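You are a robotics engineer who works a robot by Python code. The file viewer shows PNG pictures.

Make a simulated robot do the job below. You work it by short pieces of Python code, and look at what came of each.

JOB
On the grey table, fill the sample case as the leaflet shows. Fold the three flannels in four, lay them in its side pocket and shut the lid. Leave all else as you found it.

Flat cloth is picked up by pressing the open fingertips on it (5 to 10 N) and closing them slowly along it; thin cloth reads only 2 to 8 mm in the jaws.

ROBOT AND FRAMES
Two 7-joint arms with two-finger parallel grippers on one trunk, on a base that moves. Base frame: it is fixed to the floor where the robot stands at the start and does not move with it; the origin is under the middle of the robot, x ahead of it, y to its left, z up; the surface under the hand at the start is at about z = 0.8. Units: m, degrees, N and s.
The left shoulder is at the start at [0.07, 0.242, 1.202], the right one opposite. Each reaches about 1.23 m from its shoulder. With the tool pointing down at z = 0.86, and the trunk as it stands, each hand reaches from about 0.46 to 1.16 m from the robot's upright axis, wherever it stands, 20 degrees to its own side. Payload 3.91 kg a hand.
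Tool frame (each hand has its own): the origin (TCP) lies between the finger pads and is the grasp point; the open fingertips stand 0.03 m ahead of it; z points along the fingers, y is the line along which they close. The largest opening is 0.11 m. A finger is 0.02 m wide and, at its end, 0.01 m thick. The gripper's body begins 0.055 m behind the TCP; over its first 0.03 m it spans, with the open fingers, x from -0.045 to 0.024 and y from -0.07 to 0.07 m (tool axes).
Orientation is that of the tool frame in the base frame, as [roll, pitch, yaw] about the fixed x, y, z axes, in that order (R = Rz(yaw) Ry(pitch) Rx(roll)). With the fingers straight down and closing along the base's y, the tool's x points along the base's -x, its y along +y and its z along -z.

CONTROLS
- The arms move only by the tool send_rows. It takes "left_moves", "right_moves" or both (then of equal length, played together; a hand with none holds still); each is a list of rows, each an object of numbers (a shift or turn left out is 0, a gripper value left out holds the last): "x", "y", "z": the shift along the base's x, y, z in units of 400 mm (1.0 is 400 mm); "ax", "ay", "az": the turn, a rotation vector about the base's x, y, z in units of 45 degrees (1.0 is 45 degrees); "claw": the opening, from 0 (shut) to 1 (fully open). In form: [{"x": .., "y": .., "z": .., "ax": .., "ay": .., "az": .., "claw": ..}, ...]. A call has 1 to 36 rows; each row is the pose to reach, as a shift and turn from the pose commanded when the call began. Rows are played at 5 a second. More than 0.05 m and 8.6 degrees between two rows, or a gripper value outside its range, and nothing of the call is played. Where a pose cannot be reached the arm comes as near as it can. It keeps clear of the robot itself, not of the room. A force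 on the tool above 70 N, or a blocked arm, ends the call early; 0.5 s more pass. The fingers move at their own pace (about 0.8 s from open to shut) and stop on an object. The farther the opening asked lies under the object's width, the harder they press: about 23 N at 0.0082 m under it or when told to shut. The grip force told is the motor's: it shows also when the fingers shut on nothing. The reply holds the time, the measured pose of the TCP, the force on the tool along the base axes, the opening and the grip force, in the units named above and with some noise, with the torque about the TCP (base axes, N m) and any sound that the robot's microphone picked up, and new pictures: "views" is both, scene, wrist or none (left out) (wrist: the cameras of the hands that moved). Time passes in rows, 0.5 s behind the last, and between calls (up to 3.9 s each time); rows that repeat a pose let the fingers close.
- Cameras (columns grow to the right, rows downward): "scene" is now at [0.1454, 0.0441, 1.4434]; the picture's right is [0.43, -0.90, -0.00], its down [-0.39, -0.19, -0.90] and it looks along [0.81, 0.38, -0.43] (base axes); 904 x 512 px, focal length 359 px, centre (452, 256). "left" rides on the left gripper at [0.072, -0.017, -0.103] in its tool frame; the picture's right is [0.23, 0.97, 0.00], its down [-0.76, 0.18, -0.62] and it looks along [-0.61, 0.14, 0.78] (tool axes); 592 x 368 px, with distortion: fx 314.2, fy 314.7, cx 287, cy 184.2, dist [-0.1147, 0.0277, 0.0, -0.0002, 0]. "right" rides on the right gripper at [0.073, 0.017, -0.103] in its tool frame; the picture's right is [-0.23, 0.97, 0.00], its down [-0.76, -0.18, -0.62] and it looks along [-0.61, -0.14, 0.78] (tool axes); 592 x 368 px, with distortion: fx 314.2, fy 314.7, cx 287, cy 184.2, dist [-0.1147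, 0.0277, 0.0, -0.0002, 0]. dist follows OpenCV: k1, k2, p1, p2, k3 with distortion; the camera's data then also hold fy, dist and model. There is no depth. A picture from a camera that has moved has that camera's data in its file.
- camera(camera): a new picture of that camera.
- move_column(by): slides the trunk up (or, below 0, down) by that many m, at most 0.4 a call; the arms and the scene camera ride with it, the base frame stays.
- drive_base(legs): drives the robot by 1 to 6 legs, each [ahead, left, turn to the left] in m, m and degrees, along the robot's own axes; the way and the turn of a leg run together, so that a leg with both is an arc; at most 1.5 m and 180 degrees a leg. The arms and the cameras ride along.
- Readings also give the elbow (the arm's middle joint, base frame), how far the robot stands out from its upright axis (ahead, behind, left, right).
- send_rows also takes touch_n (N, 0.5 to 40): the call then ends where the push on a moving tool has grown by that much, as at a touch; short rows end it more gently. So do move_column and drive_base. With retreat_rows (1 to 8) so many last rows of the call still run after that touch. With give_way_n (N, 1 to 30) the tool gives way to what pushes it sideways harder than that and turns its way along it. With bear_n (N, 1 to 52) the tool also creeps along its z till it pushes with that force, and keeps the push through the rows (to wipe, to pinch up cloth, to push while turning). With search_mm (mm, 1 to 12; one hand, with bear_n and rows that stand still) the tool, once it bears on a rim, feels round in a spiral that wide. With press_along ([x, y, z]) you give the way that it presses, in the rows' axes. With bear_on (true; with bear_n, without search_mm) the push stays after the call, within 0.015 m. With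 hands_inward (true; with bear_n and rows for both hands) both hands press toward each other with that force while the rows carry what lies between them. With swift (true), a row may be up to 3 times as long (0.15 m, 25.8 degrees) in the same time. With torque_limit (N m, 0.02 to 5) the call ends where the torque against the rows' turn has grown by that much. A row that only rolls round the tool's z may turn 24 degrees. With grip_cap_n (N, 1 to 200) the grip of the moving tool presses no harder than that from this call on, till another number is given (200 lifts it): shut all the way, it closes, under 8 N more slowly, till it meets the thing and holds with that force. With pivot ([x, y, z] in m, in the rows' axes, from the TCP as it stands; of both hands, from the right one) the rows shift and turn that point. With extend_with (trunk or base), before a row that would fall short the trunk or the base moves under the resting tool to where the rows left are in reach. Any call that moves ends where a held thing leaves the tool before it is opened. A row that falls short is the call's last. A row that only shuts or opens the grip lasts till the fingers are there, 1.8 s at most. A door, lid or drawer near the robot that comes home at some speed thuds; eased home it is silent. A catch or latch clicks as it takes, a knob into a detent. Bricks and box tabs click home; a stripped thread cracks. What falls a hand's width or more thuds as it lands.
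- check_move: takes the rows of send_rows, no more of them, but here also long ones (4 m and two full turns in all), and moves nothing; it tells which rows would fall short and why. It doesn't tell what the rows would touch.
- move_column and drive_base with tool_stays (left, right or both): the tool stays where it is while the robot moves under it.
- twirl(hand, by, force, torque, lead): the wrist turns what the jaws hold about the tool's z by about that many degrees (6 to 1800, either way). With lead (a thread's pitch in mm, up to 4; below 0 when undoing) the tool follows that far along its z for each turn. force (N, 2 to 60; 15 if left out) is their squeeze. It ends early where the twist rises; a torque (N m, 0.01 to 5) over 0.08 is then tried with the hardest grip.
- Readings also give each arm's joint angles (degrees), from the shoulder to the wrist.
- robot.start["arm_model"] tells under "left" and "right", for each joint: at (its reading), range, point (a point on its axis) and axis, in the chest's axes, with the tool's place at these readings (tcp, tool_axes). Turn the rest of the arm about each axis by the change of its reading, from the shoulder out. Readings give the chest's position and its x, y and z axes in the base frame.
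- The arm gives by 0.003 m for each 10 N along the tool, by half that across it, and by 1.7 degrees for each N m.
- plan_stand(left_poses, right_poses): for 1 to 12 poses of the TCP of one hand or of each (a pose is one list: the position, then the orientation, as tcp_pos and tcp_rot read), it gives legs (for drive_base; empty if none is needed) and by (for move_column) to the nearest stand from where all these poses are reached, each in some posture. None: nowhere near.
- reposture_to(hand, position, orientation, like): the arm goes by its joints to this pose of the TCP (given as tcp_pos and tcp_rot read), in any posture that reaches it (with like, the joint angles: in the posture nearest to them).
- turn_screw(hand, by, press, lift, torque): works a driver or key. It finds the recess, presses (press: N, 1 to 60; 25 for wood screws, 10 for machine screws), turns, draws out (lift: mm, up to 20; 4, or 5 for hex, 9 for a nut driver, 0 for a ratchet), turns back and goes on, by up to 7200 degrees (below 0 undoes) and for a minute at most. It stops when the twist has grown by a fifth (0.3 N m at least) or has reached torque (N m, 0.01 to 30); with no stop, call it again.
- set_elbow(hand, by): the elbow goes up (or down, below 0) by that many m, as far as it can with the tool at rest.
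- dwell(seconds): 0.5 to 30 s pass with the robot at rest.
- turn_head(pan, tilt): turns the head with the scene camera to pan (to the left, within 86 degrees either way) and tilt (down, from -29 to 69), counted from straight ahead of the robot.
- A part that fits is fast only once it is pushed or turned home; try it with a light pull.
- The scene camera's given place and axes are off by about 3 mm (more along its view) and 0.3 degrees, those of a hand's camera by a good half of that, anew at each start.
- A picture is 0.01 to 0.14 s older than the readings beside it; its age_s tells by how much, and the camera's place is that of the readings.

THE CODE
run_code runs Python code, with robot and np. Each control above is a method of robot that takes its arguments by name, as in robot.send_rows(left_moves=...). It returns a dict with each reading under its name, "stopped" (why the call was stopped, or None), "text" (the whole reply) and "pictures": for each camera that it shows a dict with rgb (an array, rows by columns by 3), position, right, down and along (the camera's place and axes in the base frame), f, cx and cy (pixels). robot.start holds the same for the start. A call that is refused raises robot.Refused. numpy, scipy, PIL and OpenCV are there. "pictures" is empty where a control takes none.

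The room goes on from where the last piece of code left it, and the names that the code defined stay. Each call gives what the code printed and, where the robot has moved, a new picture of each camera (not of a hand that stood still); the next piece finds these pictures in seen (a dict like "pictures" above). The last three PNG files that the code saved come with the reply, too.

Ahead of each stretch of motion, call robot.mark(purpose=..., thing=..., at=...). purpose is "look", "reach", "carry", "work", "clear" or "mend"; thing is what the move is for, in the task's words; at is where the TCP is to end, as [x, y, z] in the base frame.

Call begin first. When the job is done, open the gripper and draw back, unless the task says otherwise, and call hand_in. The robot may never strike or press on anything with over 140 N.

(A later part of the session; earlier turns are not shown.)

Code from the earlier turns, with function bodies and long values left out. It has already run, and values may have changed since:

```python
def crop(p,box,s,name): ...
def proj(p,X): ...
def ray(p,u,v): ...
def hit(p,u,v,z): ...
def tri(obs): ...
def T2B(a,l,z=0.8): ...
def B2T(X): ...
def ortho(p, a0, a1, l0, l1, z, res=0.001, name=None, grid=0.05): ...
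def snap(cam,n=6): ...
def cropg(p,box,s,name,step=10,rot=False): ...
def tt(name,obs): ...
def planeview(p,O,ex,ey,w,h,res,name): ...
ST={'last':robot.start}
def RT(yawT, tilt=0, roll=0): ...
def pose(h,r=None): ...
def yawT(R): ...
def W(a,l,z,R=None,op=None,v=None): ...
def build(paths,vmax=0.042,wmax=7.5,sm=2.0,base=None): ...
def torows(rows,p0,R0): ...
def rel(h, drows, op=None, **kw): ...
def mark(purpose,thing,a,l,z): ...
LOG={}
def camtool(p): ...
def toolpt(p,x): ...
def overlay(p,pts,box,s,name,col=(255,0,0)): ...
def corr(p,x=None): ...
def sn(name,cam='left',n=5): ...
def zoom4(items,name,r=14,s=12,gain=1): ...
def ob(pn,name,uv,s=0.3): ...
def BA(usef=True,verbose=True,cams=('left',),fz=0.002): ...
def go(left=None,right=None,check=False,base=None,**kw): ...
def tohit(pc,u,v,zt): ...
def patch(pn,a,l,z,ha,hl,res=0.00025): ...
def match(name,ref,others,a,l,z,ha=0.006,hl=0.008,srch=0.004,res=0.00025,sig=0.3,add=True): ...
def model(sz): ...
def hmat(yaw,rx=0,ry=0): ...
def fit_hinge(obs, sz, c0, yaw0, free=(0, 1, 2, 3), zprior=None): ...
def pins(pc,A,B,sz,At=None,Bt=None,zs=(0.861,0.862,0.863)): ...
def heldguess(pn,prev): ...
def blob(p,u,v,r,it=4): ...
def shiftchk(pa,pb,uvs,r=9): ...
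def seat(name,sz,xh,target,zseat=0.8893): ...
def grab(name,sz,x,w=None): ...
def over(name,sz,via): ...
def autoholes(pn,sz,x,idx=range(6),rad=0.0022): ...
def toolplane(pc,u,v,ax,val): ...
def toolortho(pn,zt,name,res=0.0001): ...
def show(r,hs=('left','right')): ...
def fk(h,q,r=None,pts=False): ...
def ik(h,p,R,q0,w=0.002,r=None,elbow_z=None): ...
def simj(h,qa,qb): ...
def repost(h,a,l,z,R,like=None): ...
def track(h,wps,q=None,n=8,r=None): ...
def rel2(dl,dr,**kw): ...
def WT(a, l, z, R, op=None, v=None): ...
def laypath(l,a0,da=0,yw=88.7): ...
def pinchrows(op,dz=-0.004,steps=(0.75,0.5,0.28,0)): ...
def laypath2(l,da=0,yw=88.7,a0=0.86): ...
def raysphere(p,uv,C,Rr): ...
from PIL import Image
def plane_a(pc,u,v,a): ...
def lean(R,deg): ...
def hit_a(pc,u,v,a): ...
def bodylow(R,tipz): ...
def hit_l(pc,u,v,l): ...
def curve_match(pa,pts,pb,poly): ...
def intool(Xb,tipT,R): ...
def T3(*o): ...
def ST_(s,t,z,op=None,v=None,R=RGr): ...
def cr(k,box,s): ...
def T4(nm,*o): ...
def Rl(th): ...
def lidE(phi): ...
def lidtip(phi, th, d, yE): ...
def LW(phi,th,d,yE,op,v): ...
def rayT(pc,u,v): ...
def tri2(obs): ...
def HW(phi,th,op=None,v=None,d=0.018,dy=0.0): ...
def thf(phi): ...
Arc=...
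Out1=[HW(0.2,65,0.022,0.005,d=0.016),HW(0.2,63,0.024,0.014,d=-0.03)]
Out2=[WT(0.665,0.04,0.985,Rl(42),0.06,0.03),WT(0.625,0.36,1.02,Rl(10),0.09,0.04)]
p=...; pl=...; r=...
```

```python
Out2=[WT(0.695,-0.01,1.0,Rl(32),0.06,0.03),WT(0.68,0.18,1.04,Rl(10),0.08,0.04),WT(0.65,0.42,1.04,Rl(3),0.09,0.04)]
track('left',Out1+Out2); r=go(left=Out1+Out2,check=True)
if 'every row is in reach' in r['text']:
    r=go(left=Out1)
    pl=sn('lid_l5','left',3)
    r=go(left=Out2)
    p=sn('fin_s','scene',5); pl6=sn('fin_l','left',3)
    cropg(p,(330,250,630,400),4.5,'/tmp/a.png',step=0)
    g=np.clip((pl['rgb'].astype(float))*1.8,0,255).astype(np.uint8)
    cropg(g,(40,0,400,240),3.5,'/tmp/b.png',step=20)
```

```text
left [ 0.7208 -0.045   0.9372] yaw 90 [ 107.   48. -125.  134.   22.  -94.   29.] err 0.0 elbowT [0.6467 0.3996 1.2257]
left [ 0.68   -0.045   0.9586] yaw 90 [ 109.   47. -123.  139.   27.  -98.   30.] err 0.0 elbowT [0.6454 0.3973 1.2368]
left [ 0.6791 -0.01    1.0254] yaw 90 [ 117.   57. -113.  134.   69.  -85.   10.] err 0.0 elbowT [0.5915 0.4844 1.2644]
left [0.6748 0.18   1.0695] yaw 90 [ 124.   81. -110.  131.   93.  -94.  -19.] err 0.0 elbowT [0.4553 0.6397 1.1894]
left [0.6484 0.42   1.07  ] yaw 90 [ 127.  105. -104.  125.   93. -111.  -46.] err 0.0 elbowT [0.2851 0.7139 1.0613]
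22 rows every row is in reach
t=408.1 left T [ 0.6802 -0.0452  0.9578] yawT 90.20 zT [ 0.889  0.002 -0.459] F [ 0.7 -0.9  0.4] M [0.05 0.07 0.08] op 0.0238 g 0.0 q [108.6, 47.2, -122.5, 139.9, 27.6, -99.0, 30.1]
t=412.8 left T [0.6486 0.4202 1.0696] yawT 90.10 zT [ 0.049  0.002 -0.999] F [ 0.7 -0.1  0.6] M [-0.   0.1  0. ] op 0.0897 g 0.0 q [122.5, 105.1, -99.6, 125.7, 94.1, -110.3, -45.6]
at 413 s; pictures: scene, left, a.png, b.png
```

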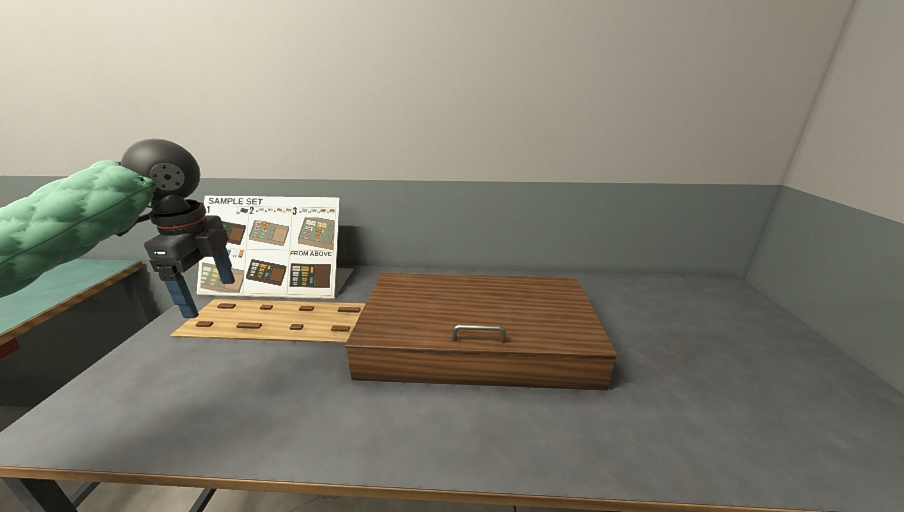

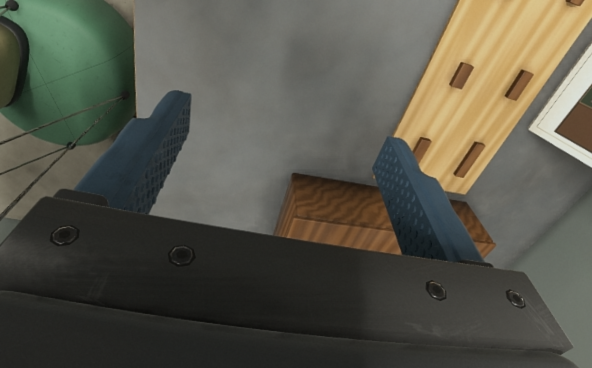

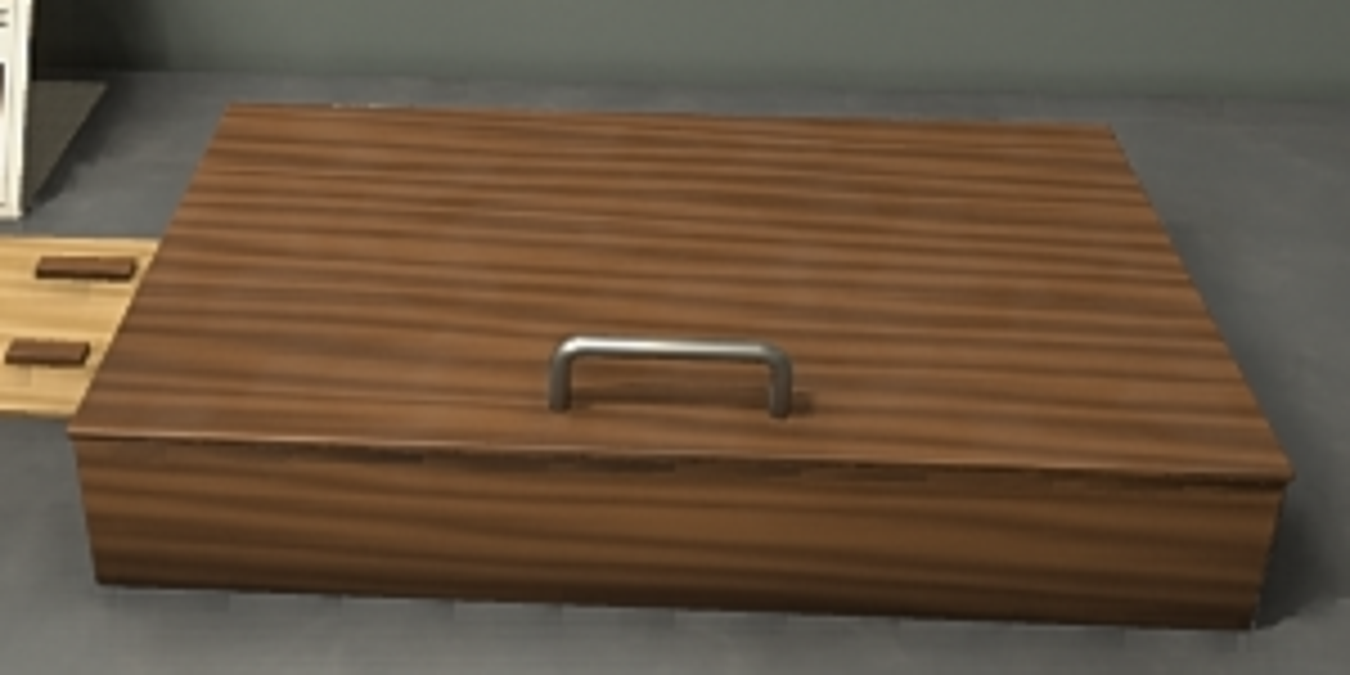

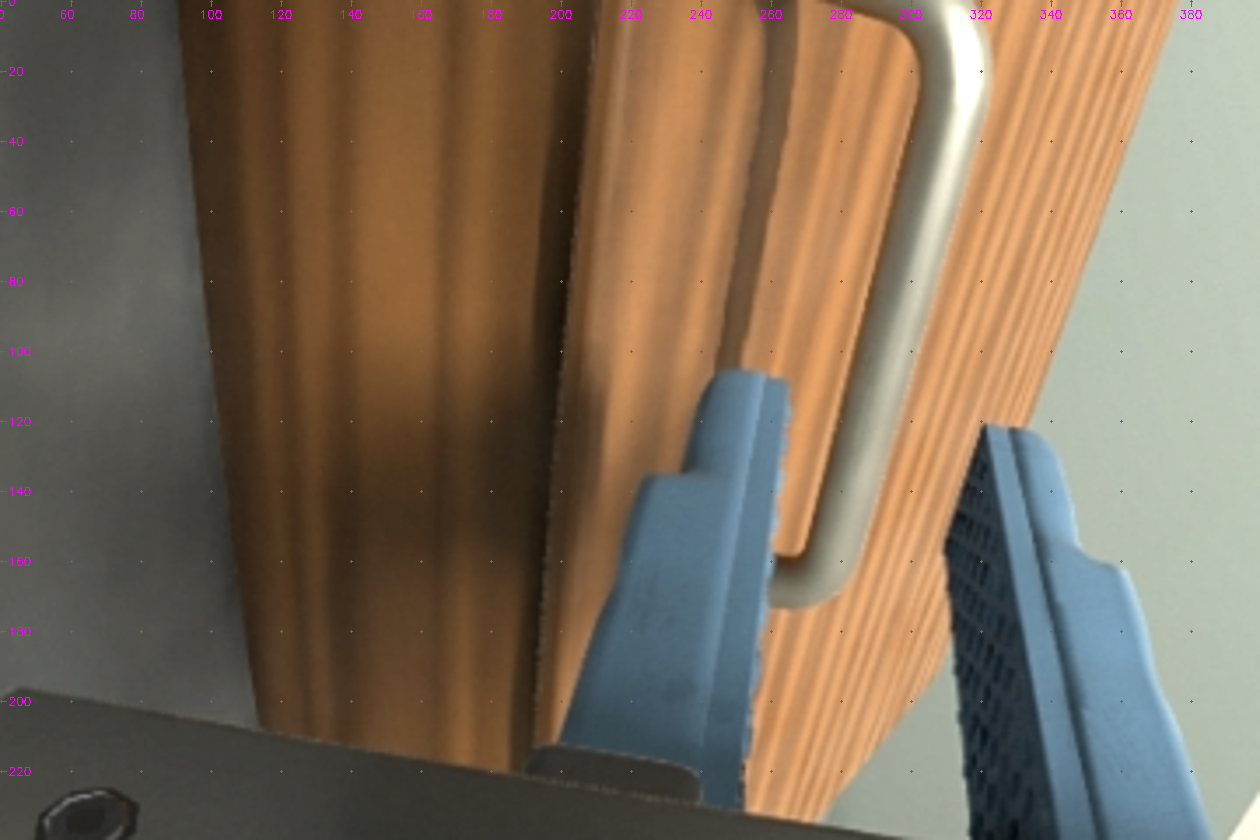

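```python
pf=corr(LOG['fin_s']); p0=corr(LOG['S0'] if 'cam' in LOG['S0'] else dict(LOG['S0'],cam='scene'))
print('lid front corners',hit_l(pf,345.3,346.2,0.227),hit_l(pf,617.3,355.5,-0.3125))
print('lid back corners',hit_l(pf,380.8,273,0.227),hit_l(pf,576.5,277.5,-0.3125))
X=tri2([(corr(LOG['lid_l5']),200.7,100),(pf,470,351.3)]); print('front edge',X)
g=np.clip((LOG['fin_l']['rgb'].astype(float))*1.6,0,255).astype(np.uint8)
cropg(g,(260,160,520,270),5,'/tmp/b.png',step=0)
a=ortho(p0,0.48,1.15,-0.8,0.85,0.803,0.0013); b=ortho(pf,0.48,1.15,-0.8,0.85,0.803,0.0013)
Image.fromarray(np.vstack([a,b])).save('/tmp/a.png')
print(ST['last']['left_opening'],ST['last']['right_opening'])
```

```text
lid front corners [0.7093 0.227  0.8951] [ 0.7108 -0.3125  0.8916]
lid back corners [1.0239 0.227  0.8935] [ 1.0163 -0.3125  0.8969]
front edge [0.7186 0.884 ]
0.0897 0.0587
at 413 s; pictures: b.png, a.png
```

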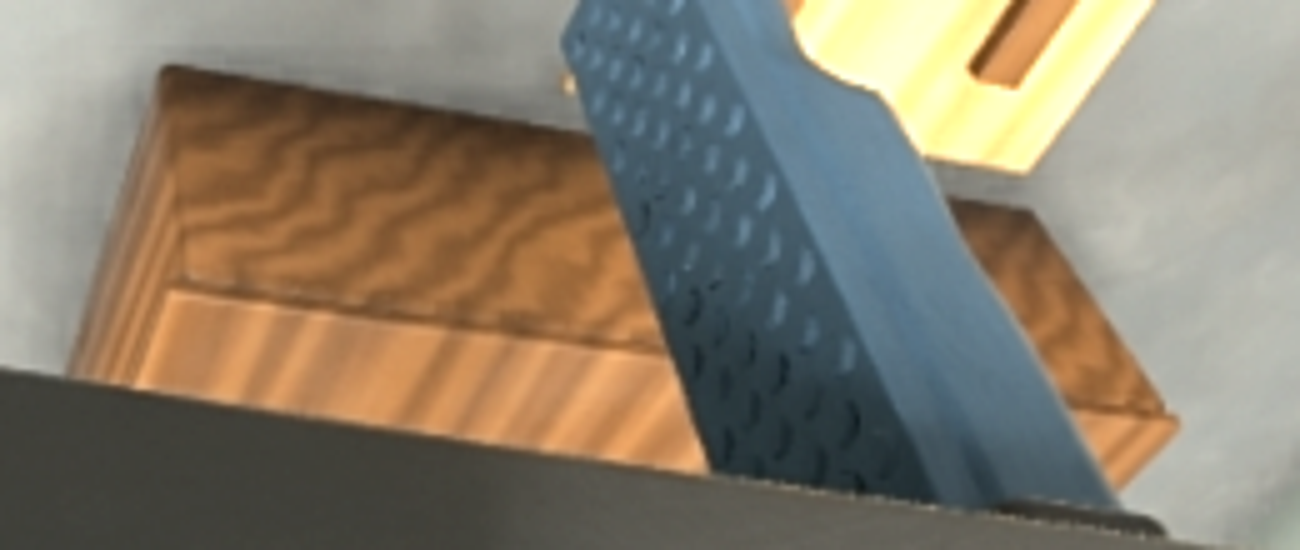

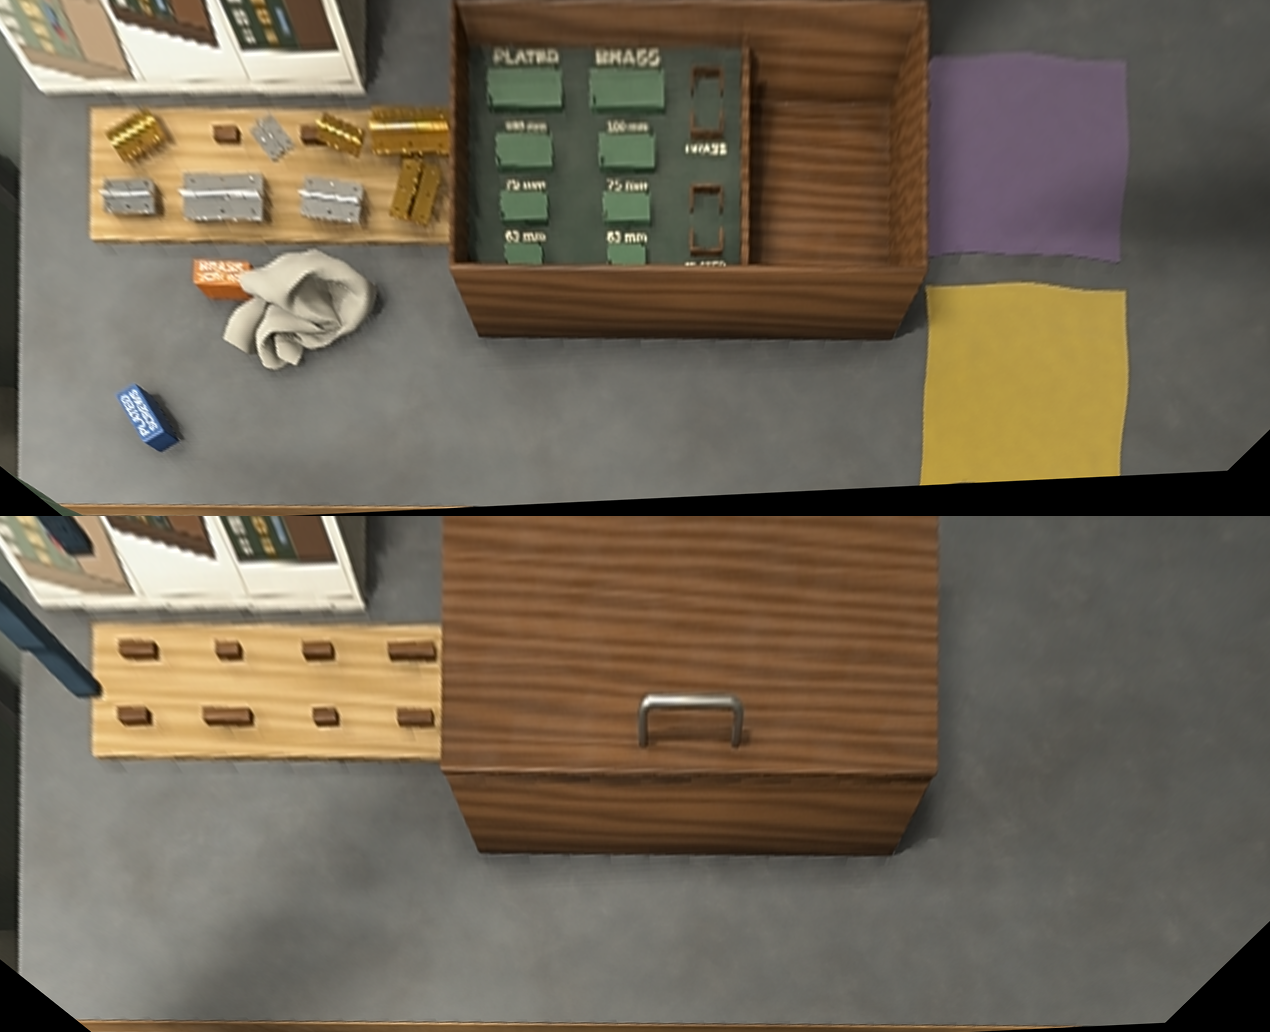

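Request:
hand_in()

```text
Handed in.
```

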